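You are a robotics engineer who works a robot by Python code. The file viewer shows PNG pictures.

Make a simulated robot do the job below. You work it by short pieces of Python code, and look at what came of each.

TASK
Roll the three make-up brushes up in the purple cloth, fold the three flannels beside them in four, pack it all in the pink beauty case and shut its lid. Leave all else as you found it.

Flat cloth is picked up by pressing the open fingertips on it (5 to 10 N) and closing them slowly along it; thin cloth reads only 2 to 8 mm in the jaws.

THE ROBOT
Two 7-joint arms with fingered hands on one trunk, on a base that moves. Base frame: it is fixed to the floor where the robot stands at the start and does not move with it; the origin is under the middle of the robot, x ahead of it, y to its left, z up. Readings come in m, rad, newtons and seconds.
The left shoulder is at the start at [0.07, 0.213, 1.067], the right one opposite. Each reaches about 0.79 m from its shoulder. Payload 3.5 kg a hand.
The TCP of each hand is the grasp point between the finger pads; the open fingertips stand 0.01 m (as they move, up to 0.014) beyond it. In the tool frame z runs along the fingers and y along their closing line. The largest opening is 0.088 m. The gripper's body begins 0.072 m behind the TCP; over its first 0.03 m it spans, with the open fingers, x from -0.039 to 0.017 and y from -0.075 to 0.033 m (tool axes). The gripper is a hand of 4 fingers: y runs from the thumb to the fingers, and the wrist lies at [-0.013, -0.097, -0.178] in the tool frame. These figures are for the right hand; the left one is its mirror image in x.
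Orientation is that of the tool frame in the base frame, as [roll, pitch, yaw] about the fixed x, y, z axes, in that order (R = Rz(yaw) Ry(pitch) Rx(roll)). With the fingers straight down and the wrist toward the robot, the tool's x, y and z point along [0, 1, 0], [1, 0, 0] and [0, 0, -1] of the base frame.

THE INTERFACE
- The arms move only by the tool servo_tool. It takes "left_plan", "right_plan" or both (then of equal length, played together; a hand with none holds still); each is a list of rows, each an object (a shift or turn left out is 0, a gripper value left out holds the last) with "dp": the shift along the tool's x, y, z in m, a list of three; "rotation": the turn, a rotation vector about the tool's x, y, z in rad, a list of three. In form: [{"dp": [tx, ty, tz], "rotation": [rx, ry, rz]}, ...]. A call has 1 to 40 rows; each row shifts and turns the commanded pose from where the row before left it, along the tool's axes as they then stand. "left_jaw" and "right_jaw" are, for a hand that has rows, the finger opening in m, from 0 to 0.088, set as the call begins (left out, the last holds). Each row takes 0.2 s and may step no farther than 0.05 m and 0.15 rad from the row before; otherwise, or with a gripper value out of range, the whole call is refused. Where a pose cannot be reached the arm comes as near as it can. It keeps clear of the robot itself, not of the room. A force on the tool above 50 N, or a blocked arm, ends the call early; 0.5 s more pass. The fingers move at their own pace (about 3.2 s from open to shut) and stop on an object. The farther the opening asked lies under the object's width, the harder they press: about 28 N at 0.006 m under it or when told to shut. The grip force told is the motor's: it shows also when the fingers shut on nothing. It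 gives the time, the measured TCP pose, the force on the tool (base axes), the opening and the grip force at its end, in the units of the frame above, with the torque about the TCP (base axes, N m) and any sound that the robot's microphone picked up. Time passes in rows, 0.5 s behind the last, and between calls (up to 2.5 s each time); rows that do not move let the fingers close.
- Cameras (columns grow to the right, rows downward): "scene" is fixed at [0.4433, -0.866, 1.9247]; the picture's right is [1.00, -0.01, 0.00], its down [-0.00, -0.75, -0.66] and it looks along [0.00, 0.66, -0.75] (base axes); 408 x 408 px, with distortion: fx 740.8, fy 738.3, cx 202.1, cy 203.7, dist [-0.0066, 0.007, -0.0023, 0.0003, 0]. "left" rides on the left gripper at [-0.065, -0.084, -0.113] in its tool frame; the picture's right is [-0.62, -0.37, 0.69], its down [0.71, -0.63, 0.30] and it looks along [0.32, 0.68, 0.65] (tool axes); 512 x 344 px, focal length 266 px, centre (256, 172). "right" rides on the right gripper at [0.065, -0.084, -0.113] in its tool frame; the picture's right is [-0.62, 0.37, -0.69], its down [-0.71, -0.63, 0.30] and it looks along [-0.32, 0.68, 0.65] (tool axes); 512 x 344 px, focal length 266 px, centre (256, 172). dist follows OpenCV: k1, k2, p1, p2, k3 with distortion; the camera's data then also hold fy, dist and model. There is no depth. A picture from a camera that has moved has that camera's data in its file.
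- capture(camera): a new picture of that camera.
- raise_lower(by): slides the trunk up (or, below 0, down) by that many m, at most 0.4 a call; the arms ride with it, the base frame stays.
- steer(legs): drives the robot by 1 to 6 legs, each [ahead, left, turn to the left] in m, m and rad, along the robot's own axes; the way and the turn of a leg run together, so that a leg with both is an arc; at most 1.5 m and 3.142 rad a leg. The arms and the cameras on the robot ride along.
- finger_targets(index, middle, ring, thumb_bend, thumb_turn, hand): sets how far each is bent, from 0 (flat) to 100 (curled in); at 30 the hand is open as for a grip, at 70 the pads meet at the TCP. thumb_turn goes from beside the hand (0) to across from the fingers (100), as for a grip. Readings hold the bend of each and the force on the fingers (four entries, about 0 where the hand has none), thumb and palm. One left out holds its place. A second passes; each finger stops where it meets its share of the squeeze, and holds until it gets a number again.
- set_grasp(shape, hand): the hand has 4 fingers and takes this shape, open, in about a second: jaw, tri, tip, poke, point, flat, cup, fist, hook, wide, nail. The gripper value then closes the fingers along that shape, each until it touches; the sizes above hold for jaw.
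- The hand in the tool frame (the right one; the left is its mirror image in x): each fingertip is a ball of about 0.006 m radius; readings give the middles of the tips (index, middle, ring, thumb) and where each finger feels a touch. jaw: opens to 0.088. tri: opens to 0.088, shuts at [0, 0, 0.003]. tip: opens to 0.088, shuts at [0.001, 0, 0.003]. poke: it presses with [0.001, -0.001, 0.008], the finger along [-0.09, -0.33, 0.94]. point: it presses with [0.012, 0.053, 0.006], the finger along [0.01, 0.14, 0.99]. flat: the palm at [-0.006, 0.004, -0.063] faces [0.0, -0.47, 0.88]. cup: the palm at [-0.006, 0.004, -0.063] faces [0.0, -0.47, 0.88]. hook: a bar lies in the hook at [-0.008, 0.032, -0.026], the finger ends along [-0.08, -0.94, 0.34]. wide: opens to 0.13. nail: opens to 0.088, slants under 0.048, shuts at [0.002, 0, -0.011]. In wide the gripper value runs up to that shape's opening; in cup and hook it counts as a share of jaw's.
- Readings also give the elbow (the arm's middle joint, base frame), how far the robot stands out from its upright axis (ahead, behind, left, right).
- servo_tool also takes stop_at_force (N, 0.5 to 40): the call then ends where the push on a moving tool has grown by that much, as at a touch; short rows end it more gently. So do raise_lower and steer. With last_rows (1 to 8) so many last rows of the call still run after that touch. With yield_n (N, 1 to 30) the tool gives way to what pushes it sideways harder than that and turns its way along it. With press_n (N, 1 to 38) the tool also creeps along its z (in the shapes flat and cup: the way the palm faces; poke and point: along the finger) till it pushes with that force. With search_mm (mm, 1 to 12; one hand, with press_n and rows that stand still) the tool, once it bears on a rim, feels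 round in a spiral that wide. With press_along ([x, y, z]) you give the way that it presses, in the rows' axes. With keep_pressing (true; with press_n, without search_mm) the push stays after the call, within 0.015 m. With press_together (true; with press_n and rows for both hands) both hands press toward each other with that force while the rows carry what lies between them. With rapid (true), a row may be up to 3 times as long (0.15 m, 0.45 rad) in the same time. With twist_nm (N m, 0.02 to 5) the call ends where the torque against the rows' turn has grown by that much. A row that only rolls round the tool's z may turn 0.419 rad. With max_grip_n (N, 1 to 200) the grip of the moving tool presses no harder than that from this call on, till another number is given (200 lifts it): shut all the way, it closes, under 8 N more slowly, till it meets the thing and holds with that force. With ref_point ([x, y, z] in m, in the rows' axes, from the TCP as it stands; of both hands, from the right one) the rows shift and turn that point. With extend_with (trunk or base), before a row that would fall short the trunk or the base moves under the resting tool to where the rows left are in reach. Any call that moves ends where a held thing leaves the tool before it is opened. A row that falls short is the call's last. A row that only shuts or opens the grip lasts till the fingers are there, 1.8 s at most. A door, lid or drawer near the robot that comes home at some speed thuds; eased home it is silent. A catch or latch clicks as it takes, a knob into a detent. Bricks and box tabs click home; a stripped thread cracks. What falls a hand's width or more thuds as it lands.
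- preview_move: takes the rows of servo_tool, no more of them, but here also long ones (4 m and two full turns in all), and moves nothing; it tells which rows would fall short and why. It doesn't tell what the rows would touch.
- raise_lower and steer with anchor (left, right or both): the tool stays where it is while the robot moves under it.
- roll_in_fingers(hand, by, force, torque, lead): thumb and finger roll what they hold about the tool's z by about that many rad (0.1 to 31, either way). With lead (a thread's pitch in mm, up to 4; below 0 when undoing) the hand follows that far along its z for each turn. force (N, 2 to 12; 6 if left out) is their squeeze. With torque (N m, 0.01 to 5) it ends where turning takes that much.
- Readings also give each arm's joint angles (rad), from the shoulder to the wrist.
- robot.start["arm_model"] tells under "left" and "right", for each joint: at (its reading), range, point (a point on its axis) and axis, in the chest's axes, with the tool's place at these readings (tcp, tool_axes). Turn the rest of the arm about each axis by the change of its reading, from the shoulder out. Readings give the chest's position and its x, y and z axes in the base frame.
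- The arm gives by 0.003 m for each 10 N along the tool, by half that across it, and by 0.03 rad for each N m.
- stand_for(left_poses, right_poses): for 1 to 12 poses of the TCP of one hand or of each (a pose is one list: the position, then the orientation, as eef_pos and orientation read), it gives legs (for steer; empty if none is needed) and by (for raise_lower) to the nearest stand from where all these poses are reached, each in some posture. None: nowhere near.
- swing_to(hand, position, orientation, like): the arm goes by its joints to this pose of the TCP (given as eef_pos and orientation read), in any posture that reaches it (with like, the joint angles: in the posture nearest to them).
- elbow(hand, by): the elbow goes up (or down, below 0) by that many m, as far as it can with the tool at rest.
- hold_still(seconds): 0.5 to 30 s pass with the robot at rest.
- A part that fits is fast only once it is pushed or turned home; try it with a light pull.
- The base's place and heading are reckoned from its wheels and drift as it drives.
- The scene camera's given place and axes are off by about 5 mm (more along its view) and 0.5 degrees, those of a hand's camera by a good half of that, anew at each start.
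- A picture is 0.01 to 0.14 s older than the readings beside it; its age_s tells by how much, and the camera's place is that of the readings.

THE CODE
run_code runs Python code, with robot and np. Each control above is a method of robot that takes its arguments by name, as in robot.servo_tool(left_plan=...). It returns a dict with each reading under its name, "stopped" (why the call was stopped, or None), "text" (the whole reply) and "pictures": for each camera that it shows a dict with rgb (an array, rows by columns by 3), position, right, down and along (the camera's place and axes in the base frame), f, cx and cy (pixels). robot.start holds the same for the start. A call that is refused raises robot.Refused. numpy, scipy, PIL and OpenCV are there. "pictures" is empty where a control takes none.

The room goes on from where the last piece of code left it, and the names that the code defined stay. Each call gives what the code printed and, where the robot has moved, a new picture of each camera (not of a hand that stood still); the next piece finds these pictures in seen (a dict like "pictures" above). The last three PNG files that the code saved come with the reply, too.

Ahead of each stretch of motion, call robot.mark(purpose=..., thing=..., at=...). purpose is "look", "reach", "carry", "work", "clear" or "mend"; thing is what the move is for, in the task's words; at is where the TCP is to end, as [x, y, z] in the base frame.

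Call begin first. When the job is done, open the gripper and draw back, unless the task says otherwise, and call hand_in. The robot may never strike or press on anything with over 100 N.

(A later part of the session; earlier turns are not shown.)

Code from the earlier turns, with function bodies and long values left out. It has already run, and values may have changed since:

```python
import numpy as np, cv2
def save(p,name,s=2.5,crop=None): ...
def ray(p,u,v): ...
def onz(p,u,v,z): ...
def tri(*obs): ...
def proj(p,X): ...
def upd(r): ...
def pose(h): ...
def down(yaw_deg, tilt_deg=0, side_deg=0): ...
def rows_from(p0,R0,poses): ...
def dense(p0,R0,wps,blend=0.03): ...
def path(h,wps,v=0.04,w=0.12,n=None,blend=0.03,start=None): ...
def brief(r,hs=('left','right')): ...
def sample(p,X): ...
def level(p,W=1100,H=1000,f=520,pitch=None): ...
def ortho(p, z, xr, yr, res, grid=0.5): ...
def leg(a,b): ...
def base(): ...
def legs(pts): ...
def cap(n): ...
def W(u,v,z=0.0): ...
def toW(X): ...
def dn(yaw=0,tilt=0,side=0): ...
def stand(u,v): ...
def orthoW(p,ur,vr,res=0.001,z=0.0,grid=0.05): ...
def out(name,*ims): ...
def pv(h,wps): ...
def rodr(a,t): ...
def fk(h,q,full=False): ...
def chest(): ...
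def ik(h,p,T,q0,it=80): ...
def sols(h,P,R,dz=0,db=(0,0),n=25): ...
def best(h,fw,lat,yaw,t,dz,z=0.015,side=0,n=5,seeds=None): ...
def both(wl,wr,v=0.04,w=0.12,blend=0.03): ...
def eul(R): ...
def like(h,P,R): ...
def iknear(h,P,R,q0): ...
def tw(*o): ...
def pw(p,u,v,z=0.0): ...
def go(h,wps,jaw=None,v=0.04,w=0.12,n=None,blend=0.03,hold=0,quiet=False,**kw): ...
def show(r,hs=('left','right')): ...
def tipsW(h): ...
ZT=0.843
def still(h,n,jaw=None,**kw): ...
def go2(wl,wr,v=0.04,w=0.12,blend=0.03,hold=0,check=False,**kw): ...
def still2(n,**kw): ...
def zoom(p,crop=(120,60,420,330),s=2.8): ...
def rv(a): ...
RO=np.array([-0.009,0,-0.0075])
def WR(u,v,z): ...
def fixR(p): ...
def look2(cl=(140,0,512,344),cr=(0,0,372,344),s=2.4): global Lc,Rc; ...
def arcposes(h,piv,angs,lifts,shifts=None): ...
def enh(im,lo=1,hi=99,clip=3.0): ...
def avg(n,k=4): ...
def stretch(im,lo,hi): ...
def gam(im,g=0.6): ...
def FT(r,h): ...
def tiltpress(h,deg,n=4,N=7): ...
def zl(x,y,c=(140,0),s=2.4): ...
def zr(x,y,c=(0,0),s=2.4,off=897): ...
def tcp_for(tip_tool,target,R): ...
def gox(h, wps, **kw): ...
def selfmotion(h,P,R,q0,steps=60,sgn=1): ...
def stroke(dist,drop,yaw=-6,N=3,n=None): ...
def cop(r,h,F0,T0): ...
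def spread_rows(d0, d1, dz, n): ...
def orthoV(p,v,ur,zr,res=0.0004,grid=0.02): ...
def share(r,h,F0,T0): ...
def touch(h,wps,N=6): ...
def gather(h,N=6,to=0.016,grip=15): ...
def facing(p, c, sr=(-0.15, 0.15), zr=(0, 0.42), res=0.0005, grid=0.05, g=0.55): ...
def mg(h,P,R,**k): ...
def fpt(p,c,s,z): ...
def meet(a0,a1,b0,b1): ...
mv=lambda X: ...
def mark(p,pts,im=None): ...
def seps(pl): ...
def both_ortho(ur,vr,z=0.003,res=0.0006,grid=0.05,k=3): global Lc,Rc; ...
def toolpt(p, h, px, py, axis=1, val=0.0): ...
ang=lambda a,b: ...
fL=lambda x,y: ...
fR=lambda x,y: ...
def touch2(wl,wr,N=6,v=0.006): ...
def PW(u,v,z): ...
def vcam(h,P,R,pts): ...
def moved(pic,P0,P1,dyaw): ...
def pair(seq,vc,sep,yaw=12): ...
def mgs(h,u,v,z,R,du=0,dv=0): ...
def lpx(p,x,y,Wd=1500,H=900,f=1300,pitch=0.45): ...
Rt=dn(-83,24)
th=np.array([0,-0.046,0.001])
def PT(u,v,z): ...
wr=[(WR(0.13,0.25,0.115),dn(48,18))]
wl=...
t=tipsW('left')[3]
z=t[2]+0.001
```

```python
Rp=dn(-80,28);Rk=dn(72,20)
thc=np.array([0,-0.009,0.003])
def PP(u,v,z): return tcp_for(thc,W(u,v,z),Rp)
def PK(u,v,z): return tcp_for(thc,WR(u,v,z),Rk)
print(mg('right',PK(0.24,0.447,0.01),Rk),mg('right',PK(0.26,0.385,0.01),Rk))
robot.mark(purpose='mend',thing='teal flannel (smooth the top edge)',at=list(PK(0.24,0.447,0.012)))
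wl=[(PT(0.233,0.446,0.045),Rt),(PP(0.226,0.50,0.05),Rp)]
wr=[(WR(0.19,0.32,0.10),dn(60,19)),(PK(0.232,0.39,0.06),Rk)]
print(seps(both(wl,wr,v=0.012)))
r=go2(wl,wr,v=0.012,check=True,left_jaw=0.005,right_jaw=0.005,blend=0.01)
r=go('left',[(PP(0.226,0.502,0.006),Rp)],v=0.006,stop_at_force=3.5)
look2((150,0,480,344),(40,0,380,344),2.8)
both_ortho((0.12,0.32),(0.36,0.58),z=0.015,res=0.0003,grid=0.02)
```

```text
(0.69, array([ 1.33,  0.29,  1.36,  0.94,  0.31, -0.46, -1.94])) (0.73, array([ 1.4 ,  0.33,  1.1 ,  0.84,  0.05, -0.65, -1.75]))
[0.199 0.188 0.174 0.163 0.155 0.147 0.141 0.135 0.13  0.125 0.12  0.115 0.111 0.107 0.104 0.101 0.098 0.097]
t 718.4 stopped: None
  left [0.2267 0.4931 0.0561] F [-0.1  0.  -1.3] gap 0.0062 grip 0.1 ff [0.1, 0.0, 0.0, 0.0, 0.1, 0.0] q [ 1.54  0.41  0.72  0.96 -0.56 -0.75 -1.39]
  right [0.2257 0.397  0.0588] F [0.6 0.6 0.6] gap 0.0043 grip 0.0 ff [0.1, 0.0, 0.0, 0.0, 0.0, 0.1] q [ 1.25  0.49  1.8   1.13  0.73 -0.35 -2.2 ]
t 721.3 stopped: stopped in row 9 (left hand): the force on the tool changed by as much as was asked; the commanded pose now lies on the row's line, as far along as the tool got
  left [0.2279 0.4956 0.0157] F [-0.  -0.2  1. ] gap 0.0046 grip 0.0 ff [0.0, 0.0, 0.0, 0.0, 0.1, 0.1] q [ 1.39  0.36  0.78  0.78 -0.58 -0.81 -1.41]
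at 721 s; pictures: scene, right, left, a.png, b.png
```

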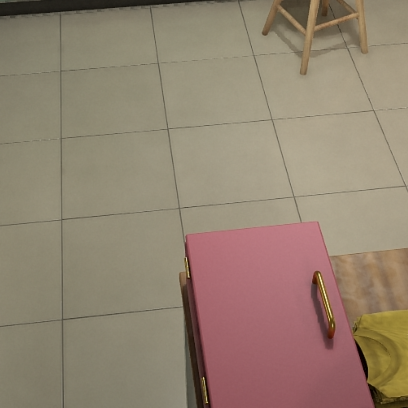

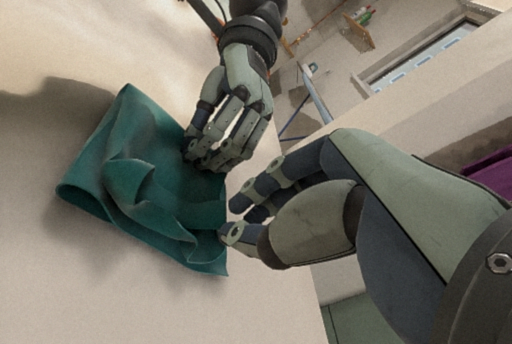

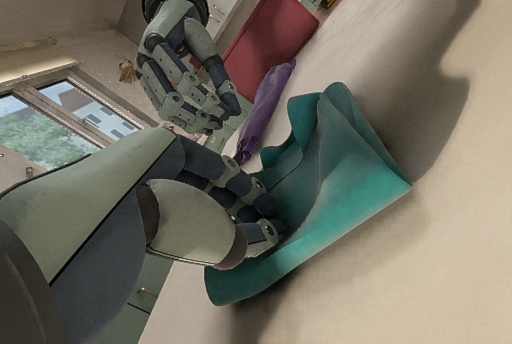

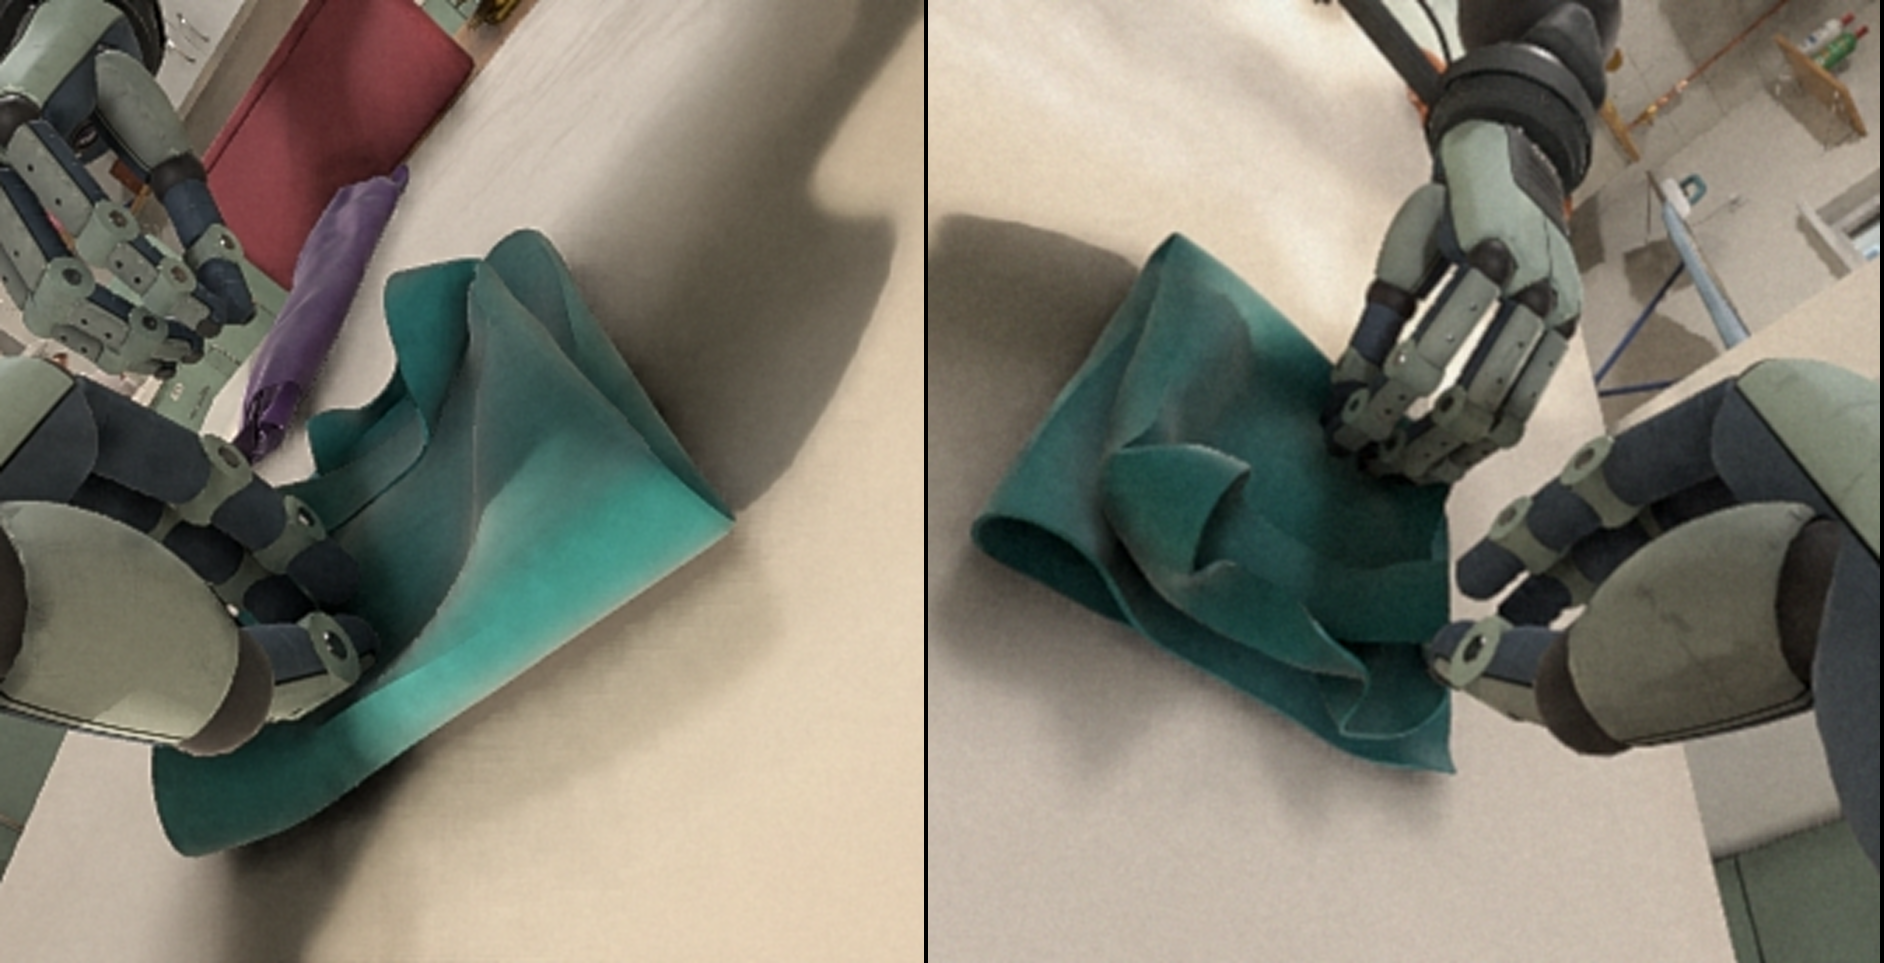

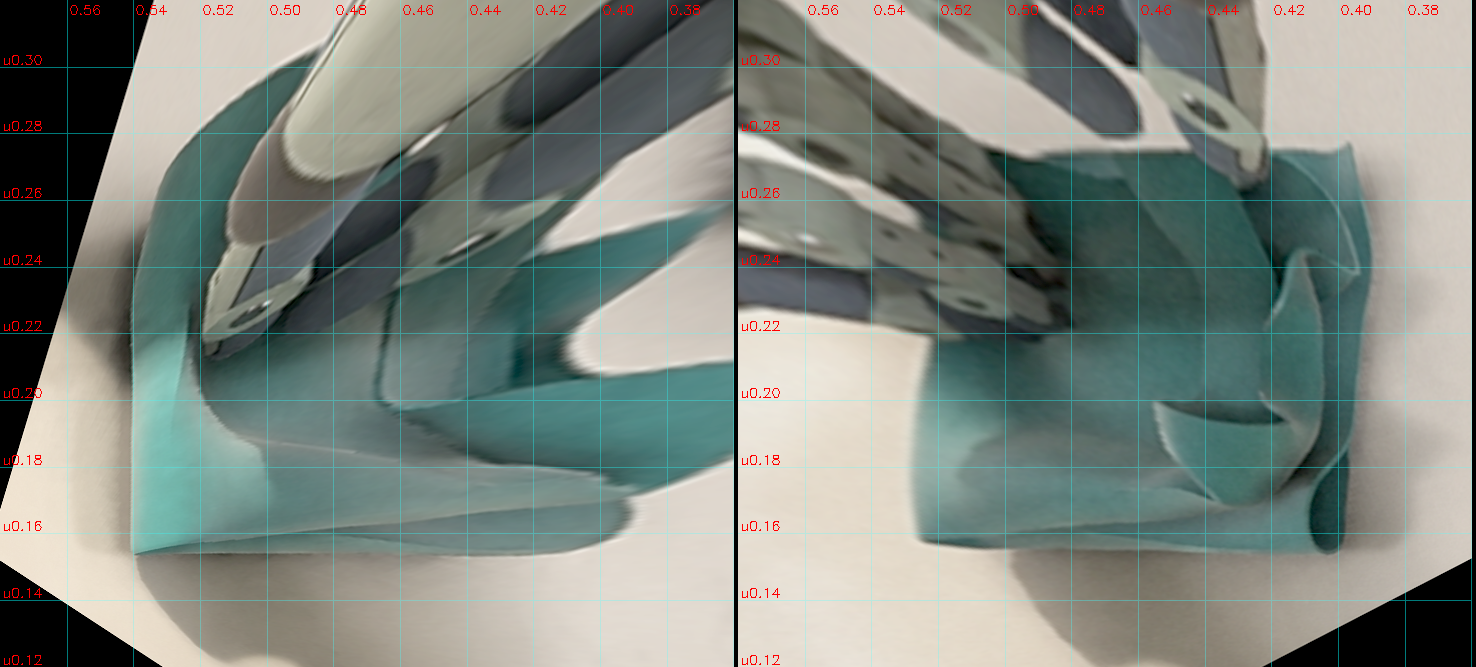

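```python
r=still('left',2,press_n=5)
r=go('right',[(PK(0.240,0.436,0.045),Rk),(PK(0.242,0.441,0.03),Rk),(PK(0.242,0.441,0.004),Rk)],v=0.007,stop_at_force=1.5,blend=0.006)
t=tipsW('right')[3]-RO;print(t)
look2((150,0,480,344),(40,0,380,344),2.8)
```

```text
t 722.2 stopped: None
  left [0.2283 0.4949 0.0157] F [-0.6  0.9  4.6] gap 0.0038 grip 0.2 ff [0.1, 0.0, 0.1, 0.0, 0.0, 0.0] q [ 1.39  0.36  0.78  0.77 -0.58 -0.81 -1.41]
t 726.5 stopped: stopped in row 15 (right hand): the force on the tool changed by as much as was asked; the commanded pose now lies on the row's line, as far along as the tool got
  right [0.2355 0.4483 0.008 ] F [0.3 0.4 2. ] gap 0.0049 grip 0.1 ff [0.1, 0.1, 0.0, 0.0, 0.1, 0.0] q [ 1.22  0.28  1.69  0.88  0.6  -0.39 -2.23]
[0.242  0.4407 0.0113]
at 727 s; pictures: scene, right, a.png
```

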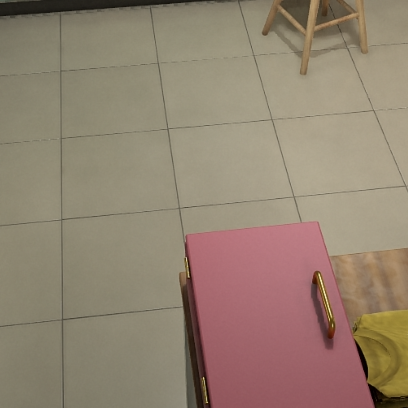

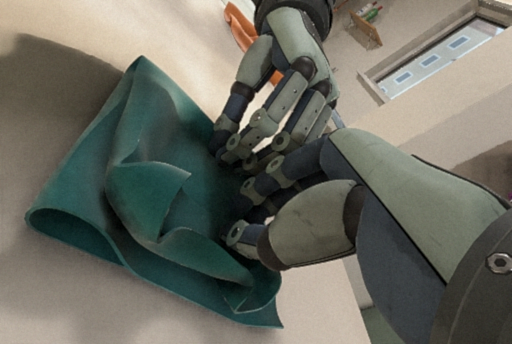

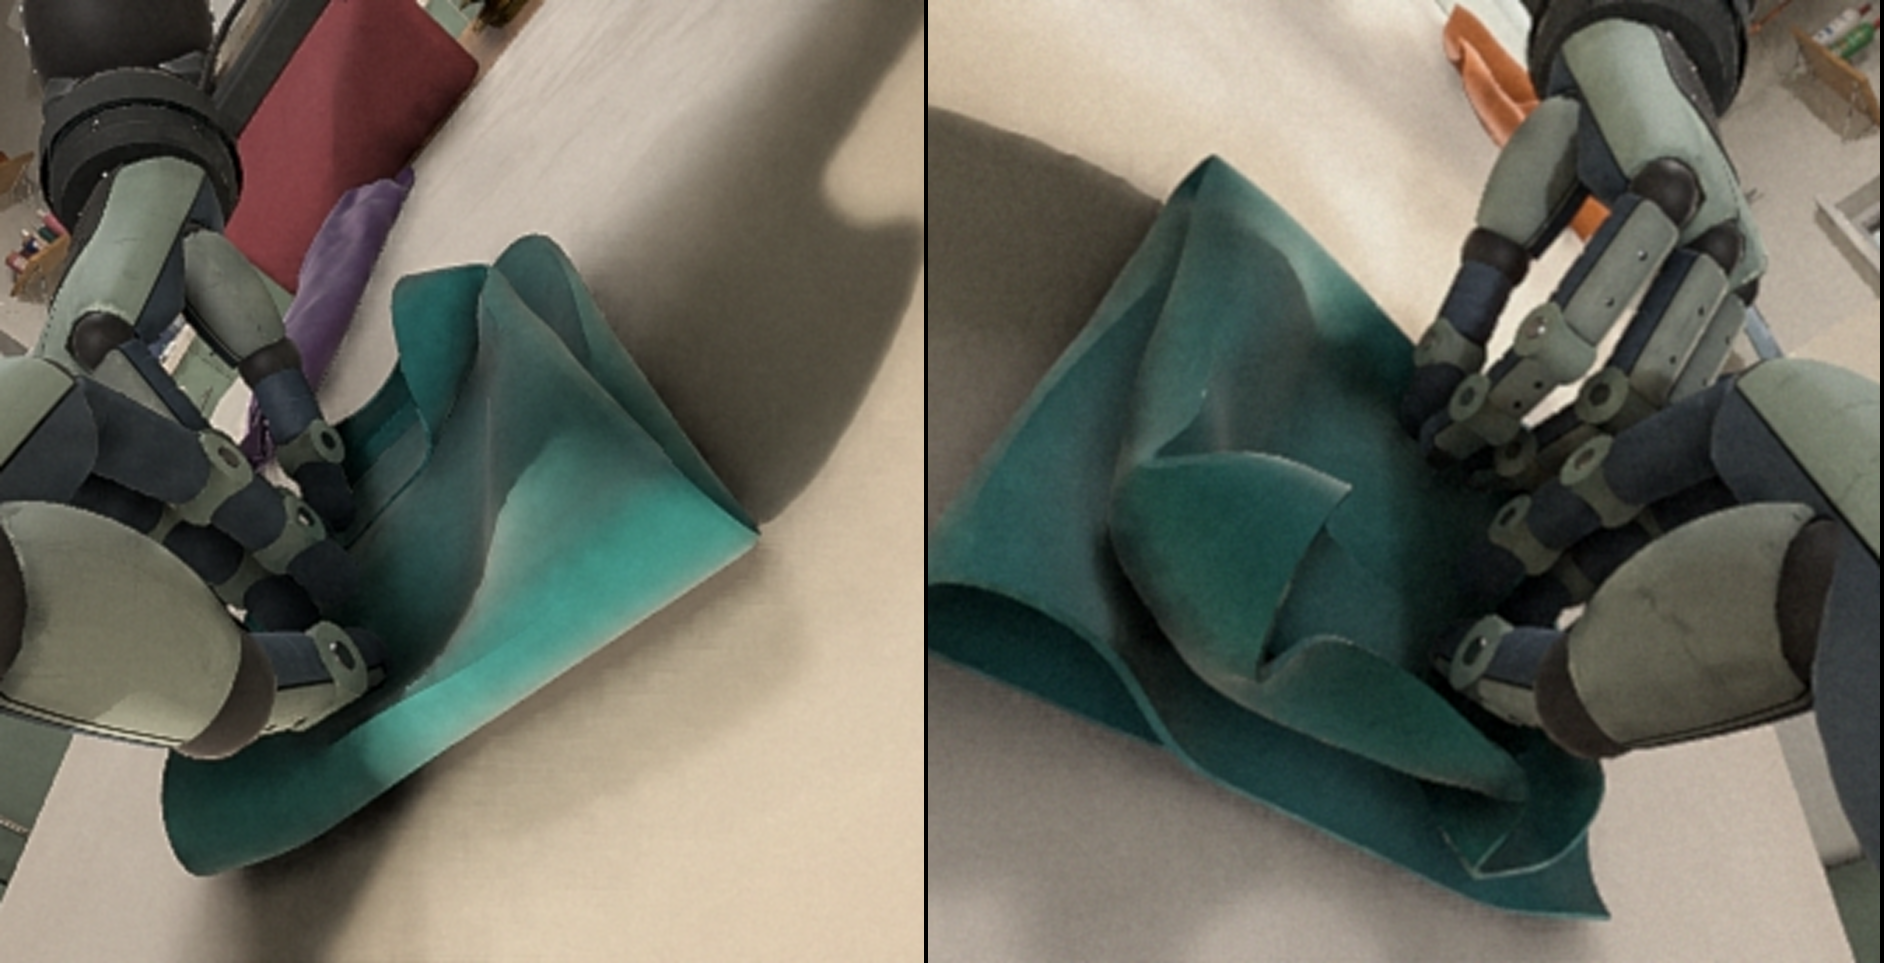

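```python
robot.mark(purpose='mend',thing='teal flannel (smooth the top edge)',at=list(PK(0.25,0.38,0.01)))
wr=[(PK(0.244,0.42,0.0105),Rk),(PK(0.248,0.395,0.009),Rk),(PK(0.250,0.378,0.0085),Rk),(PK(0.25,0.365,0.02),Rk),(PK(0.235,0.355,0.06),Rk)]
r=go('right',wr,v=0.008,blend=0.004);show(r,['left'])
look2((150,0,480,344),(40,0,380,344),2.8)
both_ortho((0.12,0.32),(0.36,0.58),z=0.012,res=0.0003,grid=0.02)
```

```text
t 731.4 stopped: None
  right [0.2285 0.3619 0.0582] F [0.7 0.8 0.7] gap 0.0038 grip 0.0 ff [0.0, 0.0, 0.0, 0.0, 0.0, 0.1] q [ 1.28  0.56  1.74  1.13  0.7  -0.43 -2.21]
t 731.4 stopped: None
  left [0.2288 0.4942 0.0168] F [-0.1 -0.6  1. ] gap 0.0062 grip 0.0 ff [0.0, 0.1, 0.1, 0.1, 0.0, 0.1] q [ 1.39  0.36  0.78  0.78 -0.58 -0.81 -1.41]
at 731 s; pictures: scene, right, a.png, b.png
```

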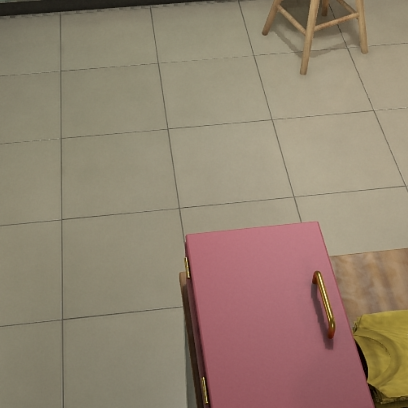

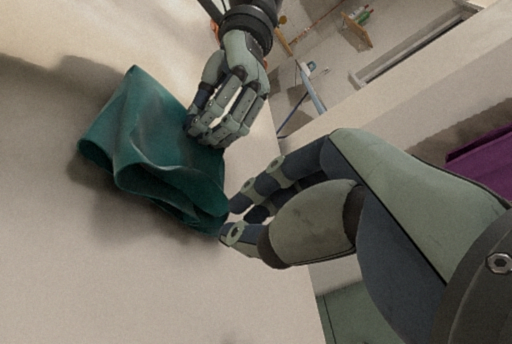

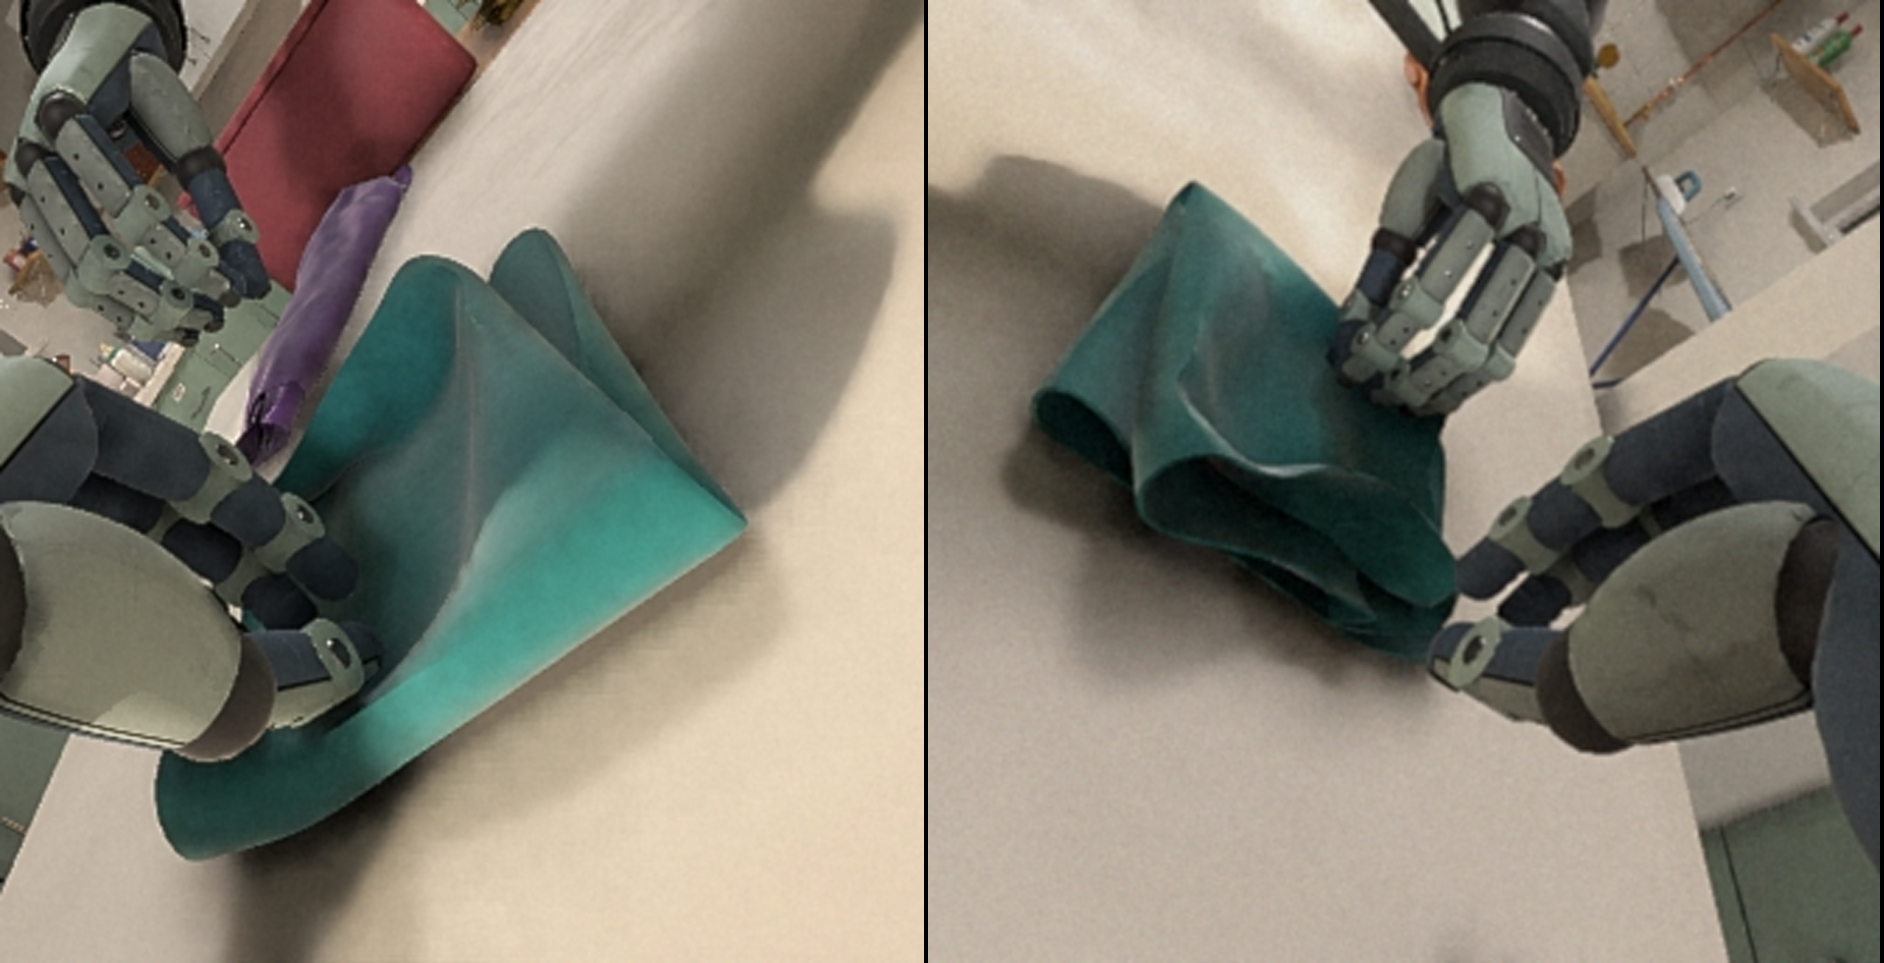

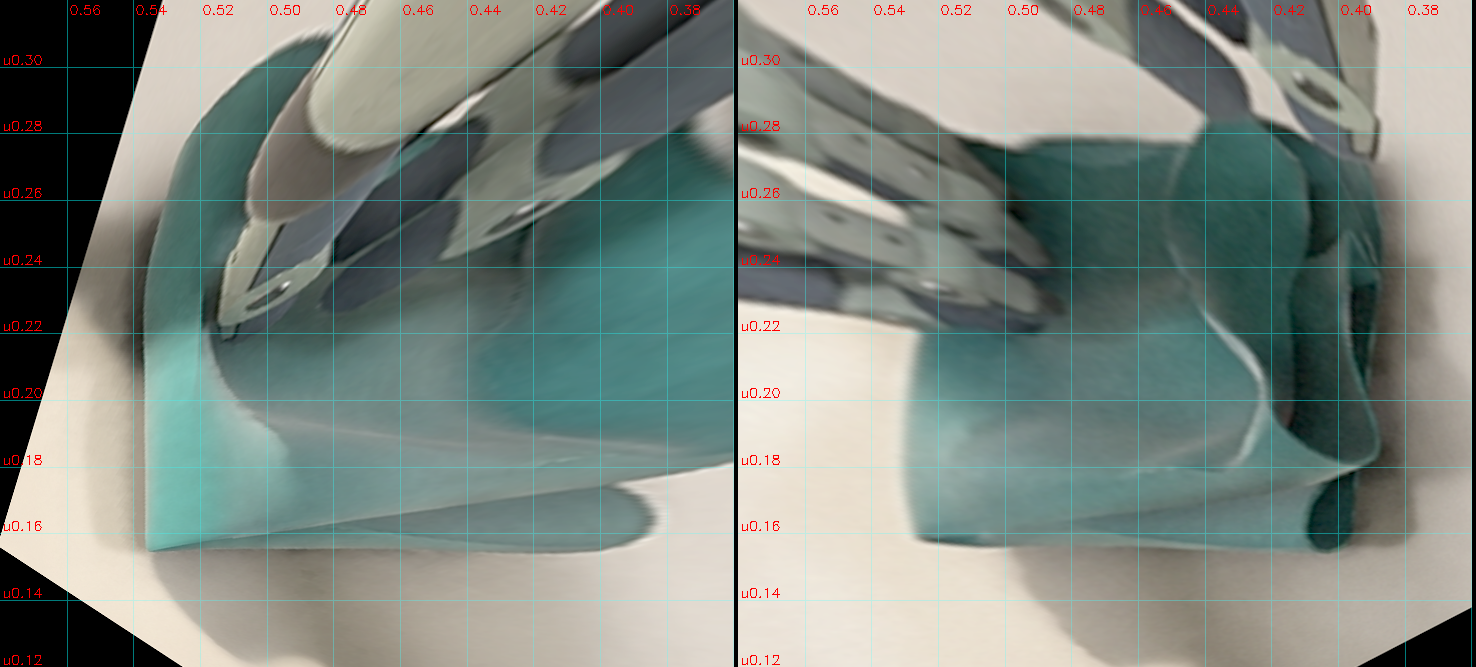

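```python
robot.mark(purpose='clear',thing='teal flannel',at=list(W(0.15,0.63,0.17)))
wl=[(W(0.226,0.505,0.06),Rp),(W(0.19,0.57,0.14),dn(-55,15)),(W(0.15,0.635,0.19),dn(-15,0))]
wr=[(WR(0.20,0.32,0.11),dn(55,15)),(WR(0.17,0.26,0.17),dn(25,5))]
r=go2(wl,wr,v=0.03,w=0.13,check=True,left_jaw=0.036,right_jaw=0.034)
Lc=avg('left',3);Rc=avg('right',3);Rteal=Rc
out('b.png',gam(orthoW(Rc,(0.12,0.32),(0.36,0.58),0.0003,0.012,0.02)),gam(orthoW(Lc,(0.12,0.32),(0.36,0.58),0.0003,0.012,0.02)))
robot.mark(purpose='reach',thing='black flannel',at=list(W(0.15,0.905,0.19)))
lg=legs([stand(-0.375,0.70)]);print(lg)
r=upd(robot.steer(legs=lg));show(r);print(toW(np.r_[base()[:2],ZT]),base())
look2((0,0,512,344),(0,0,512,344),1.9)
```

```text
t 734.9 stopped: None
  left [0.1488 0.6344 0.1901] F [-0.3 -0.3 -1.2] gap 0.0354 grip 0.0 ff [0.0, 0.0, 0.0, 0.0, 0.0, 0.0] q [ 2.58  0.51  0.36  2.    0.37 -0.   -0.54]
  right [0.1602 0.2597 0.1624] F [0.8 0.3 0.4] gap 0.0319 grip 0.2 ff [0.1, 0.1, 0.0, 0.0, 0.0, 0.1] q [ 1.47  0.92  1.9   1.92  1.18  0.34 -1.12]
[[0.0004902924220176368, 0.2694437581743204, -0.005928947446201871]]
t 737.0 stopped: None
  left [0.1528 0.8997 0.1901] F [-0.4 -0.5 -1. ] gap 0.0354 grip 0.0 ff [0.1, 0.0, 0.1, 0.1, 0.0, 0.0] q [ 2.58  0.51  0.36  2.    0.37 -0.   -0.54]
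  right [0.1612 0.5248 0.1617] F [ 1.1 -0.1  0.3] gap 0.0319 grip 0.1 ff [0.0, 0.1, 0.0, 0.1, 0.0, 0.1] q [ 1.47  0.92  1.9   1.92  1.18  0.34 -1.12]
[-0.373   0.7032 -0.    ] [ 1.2752 -1.0559 -3.015 ]
at 737 s; pictures: scene, right, left, b.png, a.png
```

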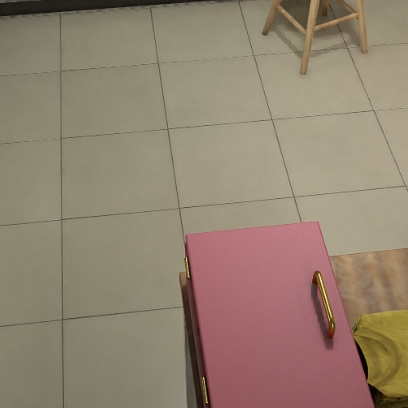

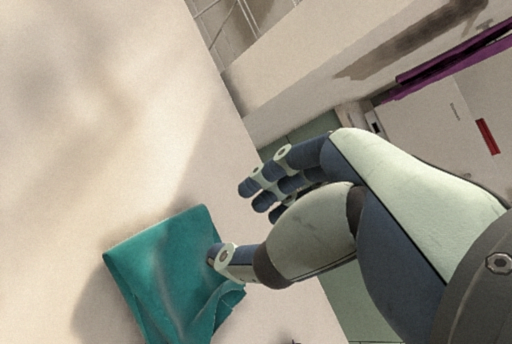

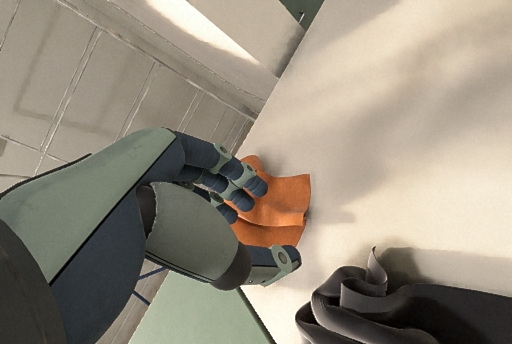

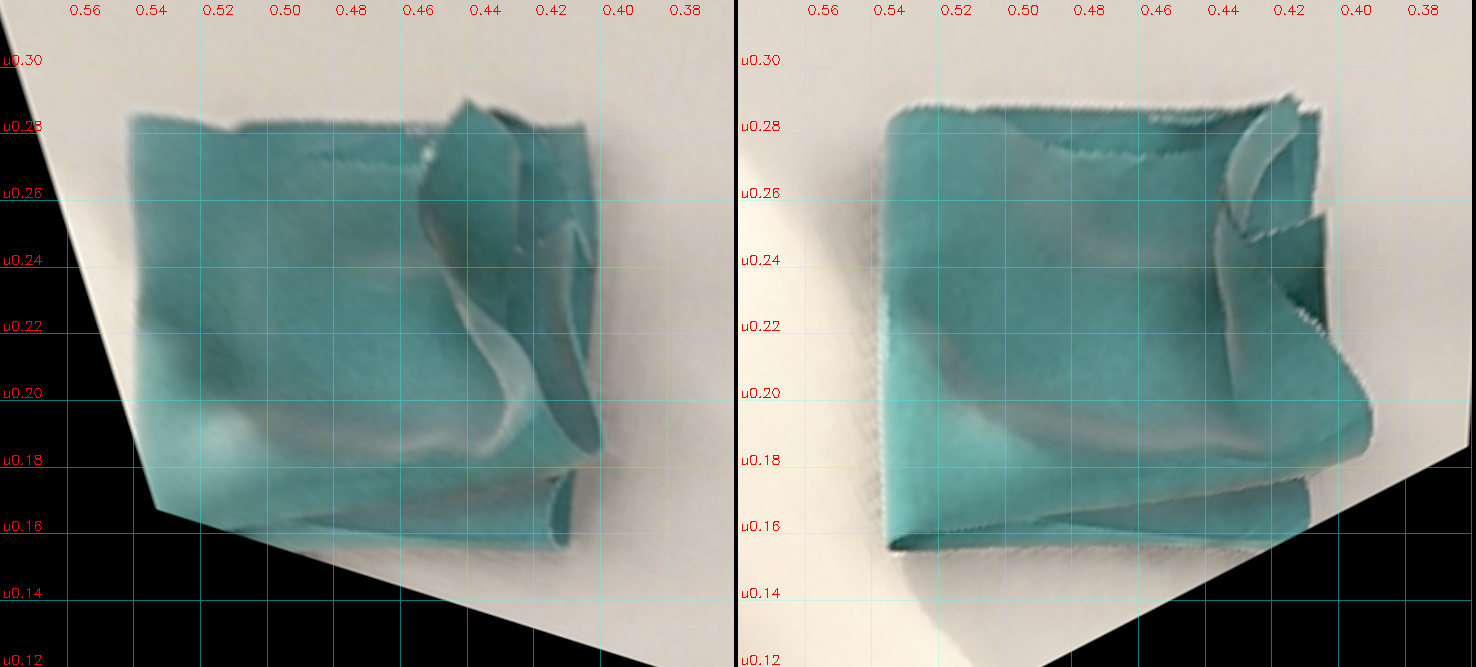

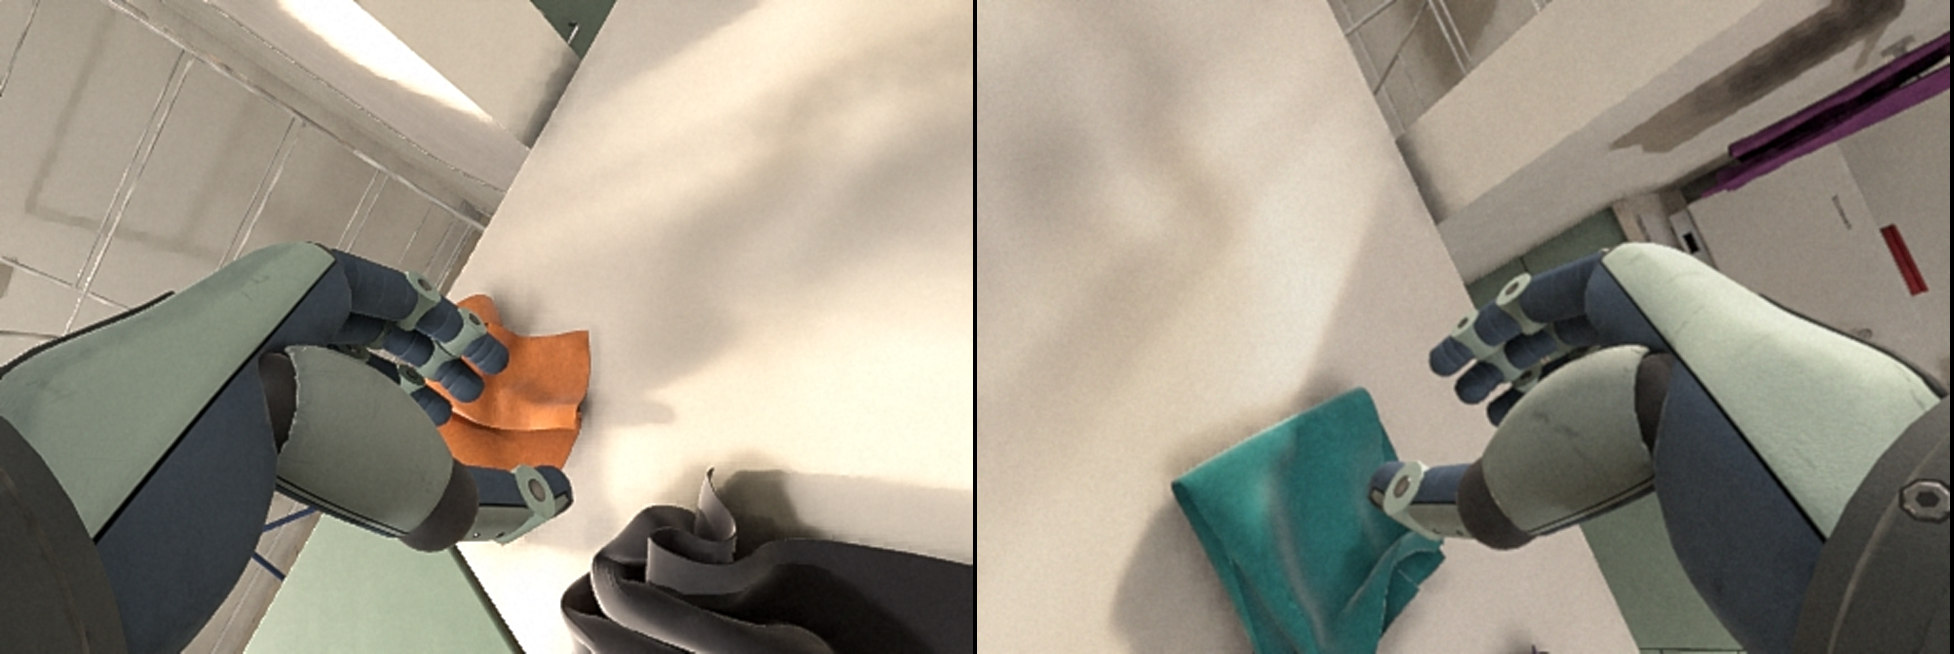

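```python
Lc=avg('left',8);LB=Lc
print(toW(Lc['position']))
out('a.png',gam(zoom(Lc,(280,225,512,344),6),0.4))
out('b.png',gam(zoom(Lc,(215,135,335,265),6),0.6),gam(orthoW(Lc,(0.05,0.45),(0.72,1.06),0.0005,0.015),0.45))
```

```text
[0.0547 0.8589 0.3017]
at 737 s; pictures: a.png, b.png
```

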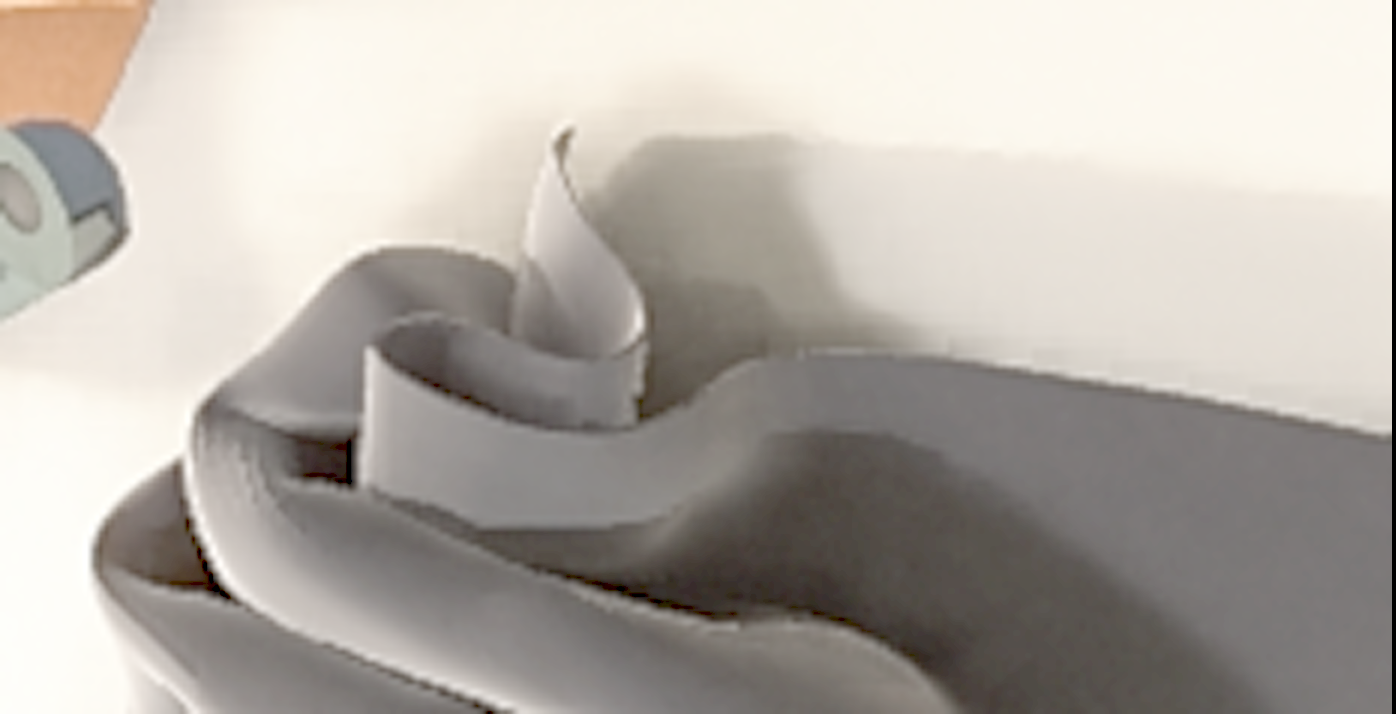

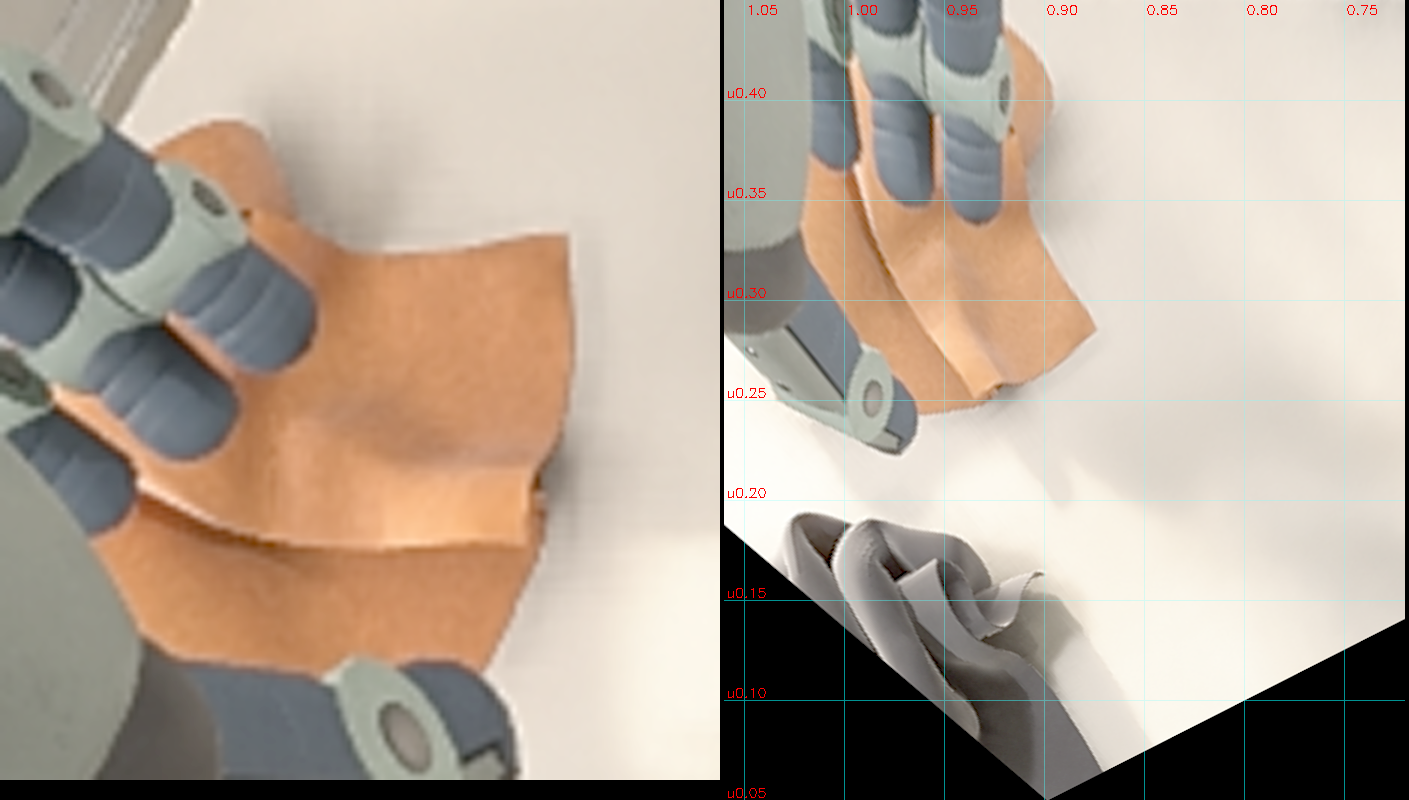

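```python
robot.mark(purpose='reach',thing='black flannel (corner)',at=list(W(0.145,0.905,0.10)))
wl=[(W(0.135,0.90,0.10),dn(15,0))]
wr=[(WR(0.17,0.56,0.19),dn(12,12,35)),(WR(0.18,0.60,0.20),dn(0,20,72))]
r=go2(wl,wr,v=0.025,w=0.12,check=True)
Lc=avg('left',6);Rc=avg('right',6)
out('a.png',gam(zoom(Lc,(200,120,512,344),4),0.4))
out('b.png',gam(zoom(Rc,(0,150,220,344),5),0.45))
```

```text
t 740.1 stopped: None
  left [0.135  0.9022 0.0998] F [-0.1  0.  -1.2] gap 0.0354 grip 0.0 ff [0.0, 0.0, 0.1, 0.1, 0.0, 0.0] q [2.33 0.28 0.42 2.07 0.64 0.34 0.21]
  right [0.1704 0.6023 0.1924] F [0.1 1.3 1.2] gap 0.0319 grip 0.1 ff [0.0, 0.0, 0.0, 0.1, 0.0, 0.1] q [ 0.8   1.02  2.07  1.86  0.   -0.12 -0.89]
at 740 s; pictures: scene, right, left, a.png, b.png
```

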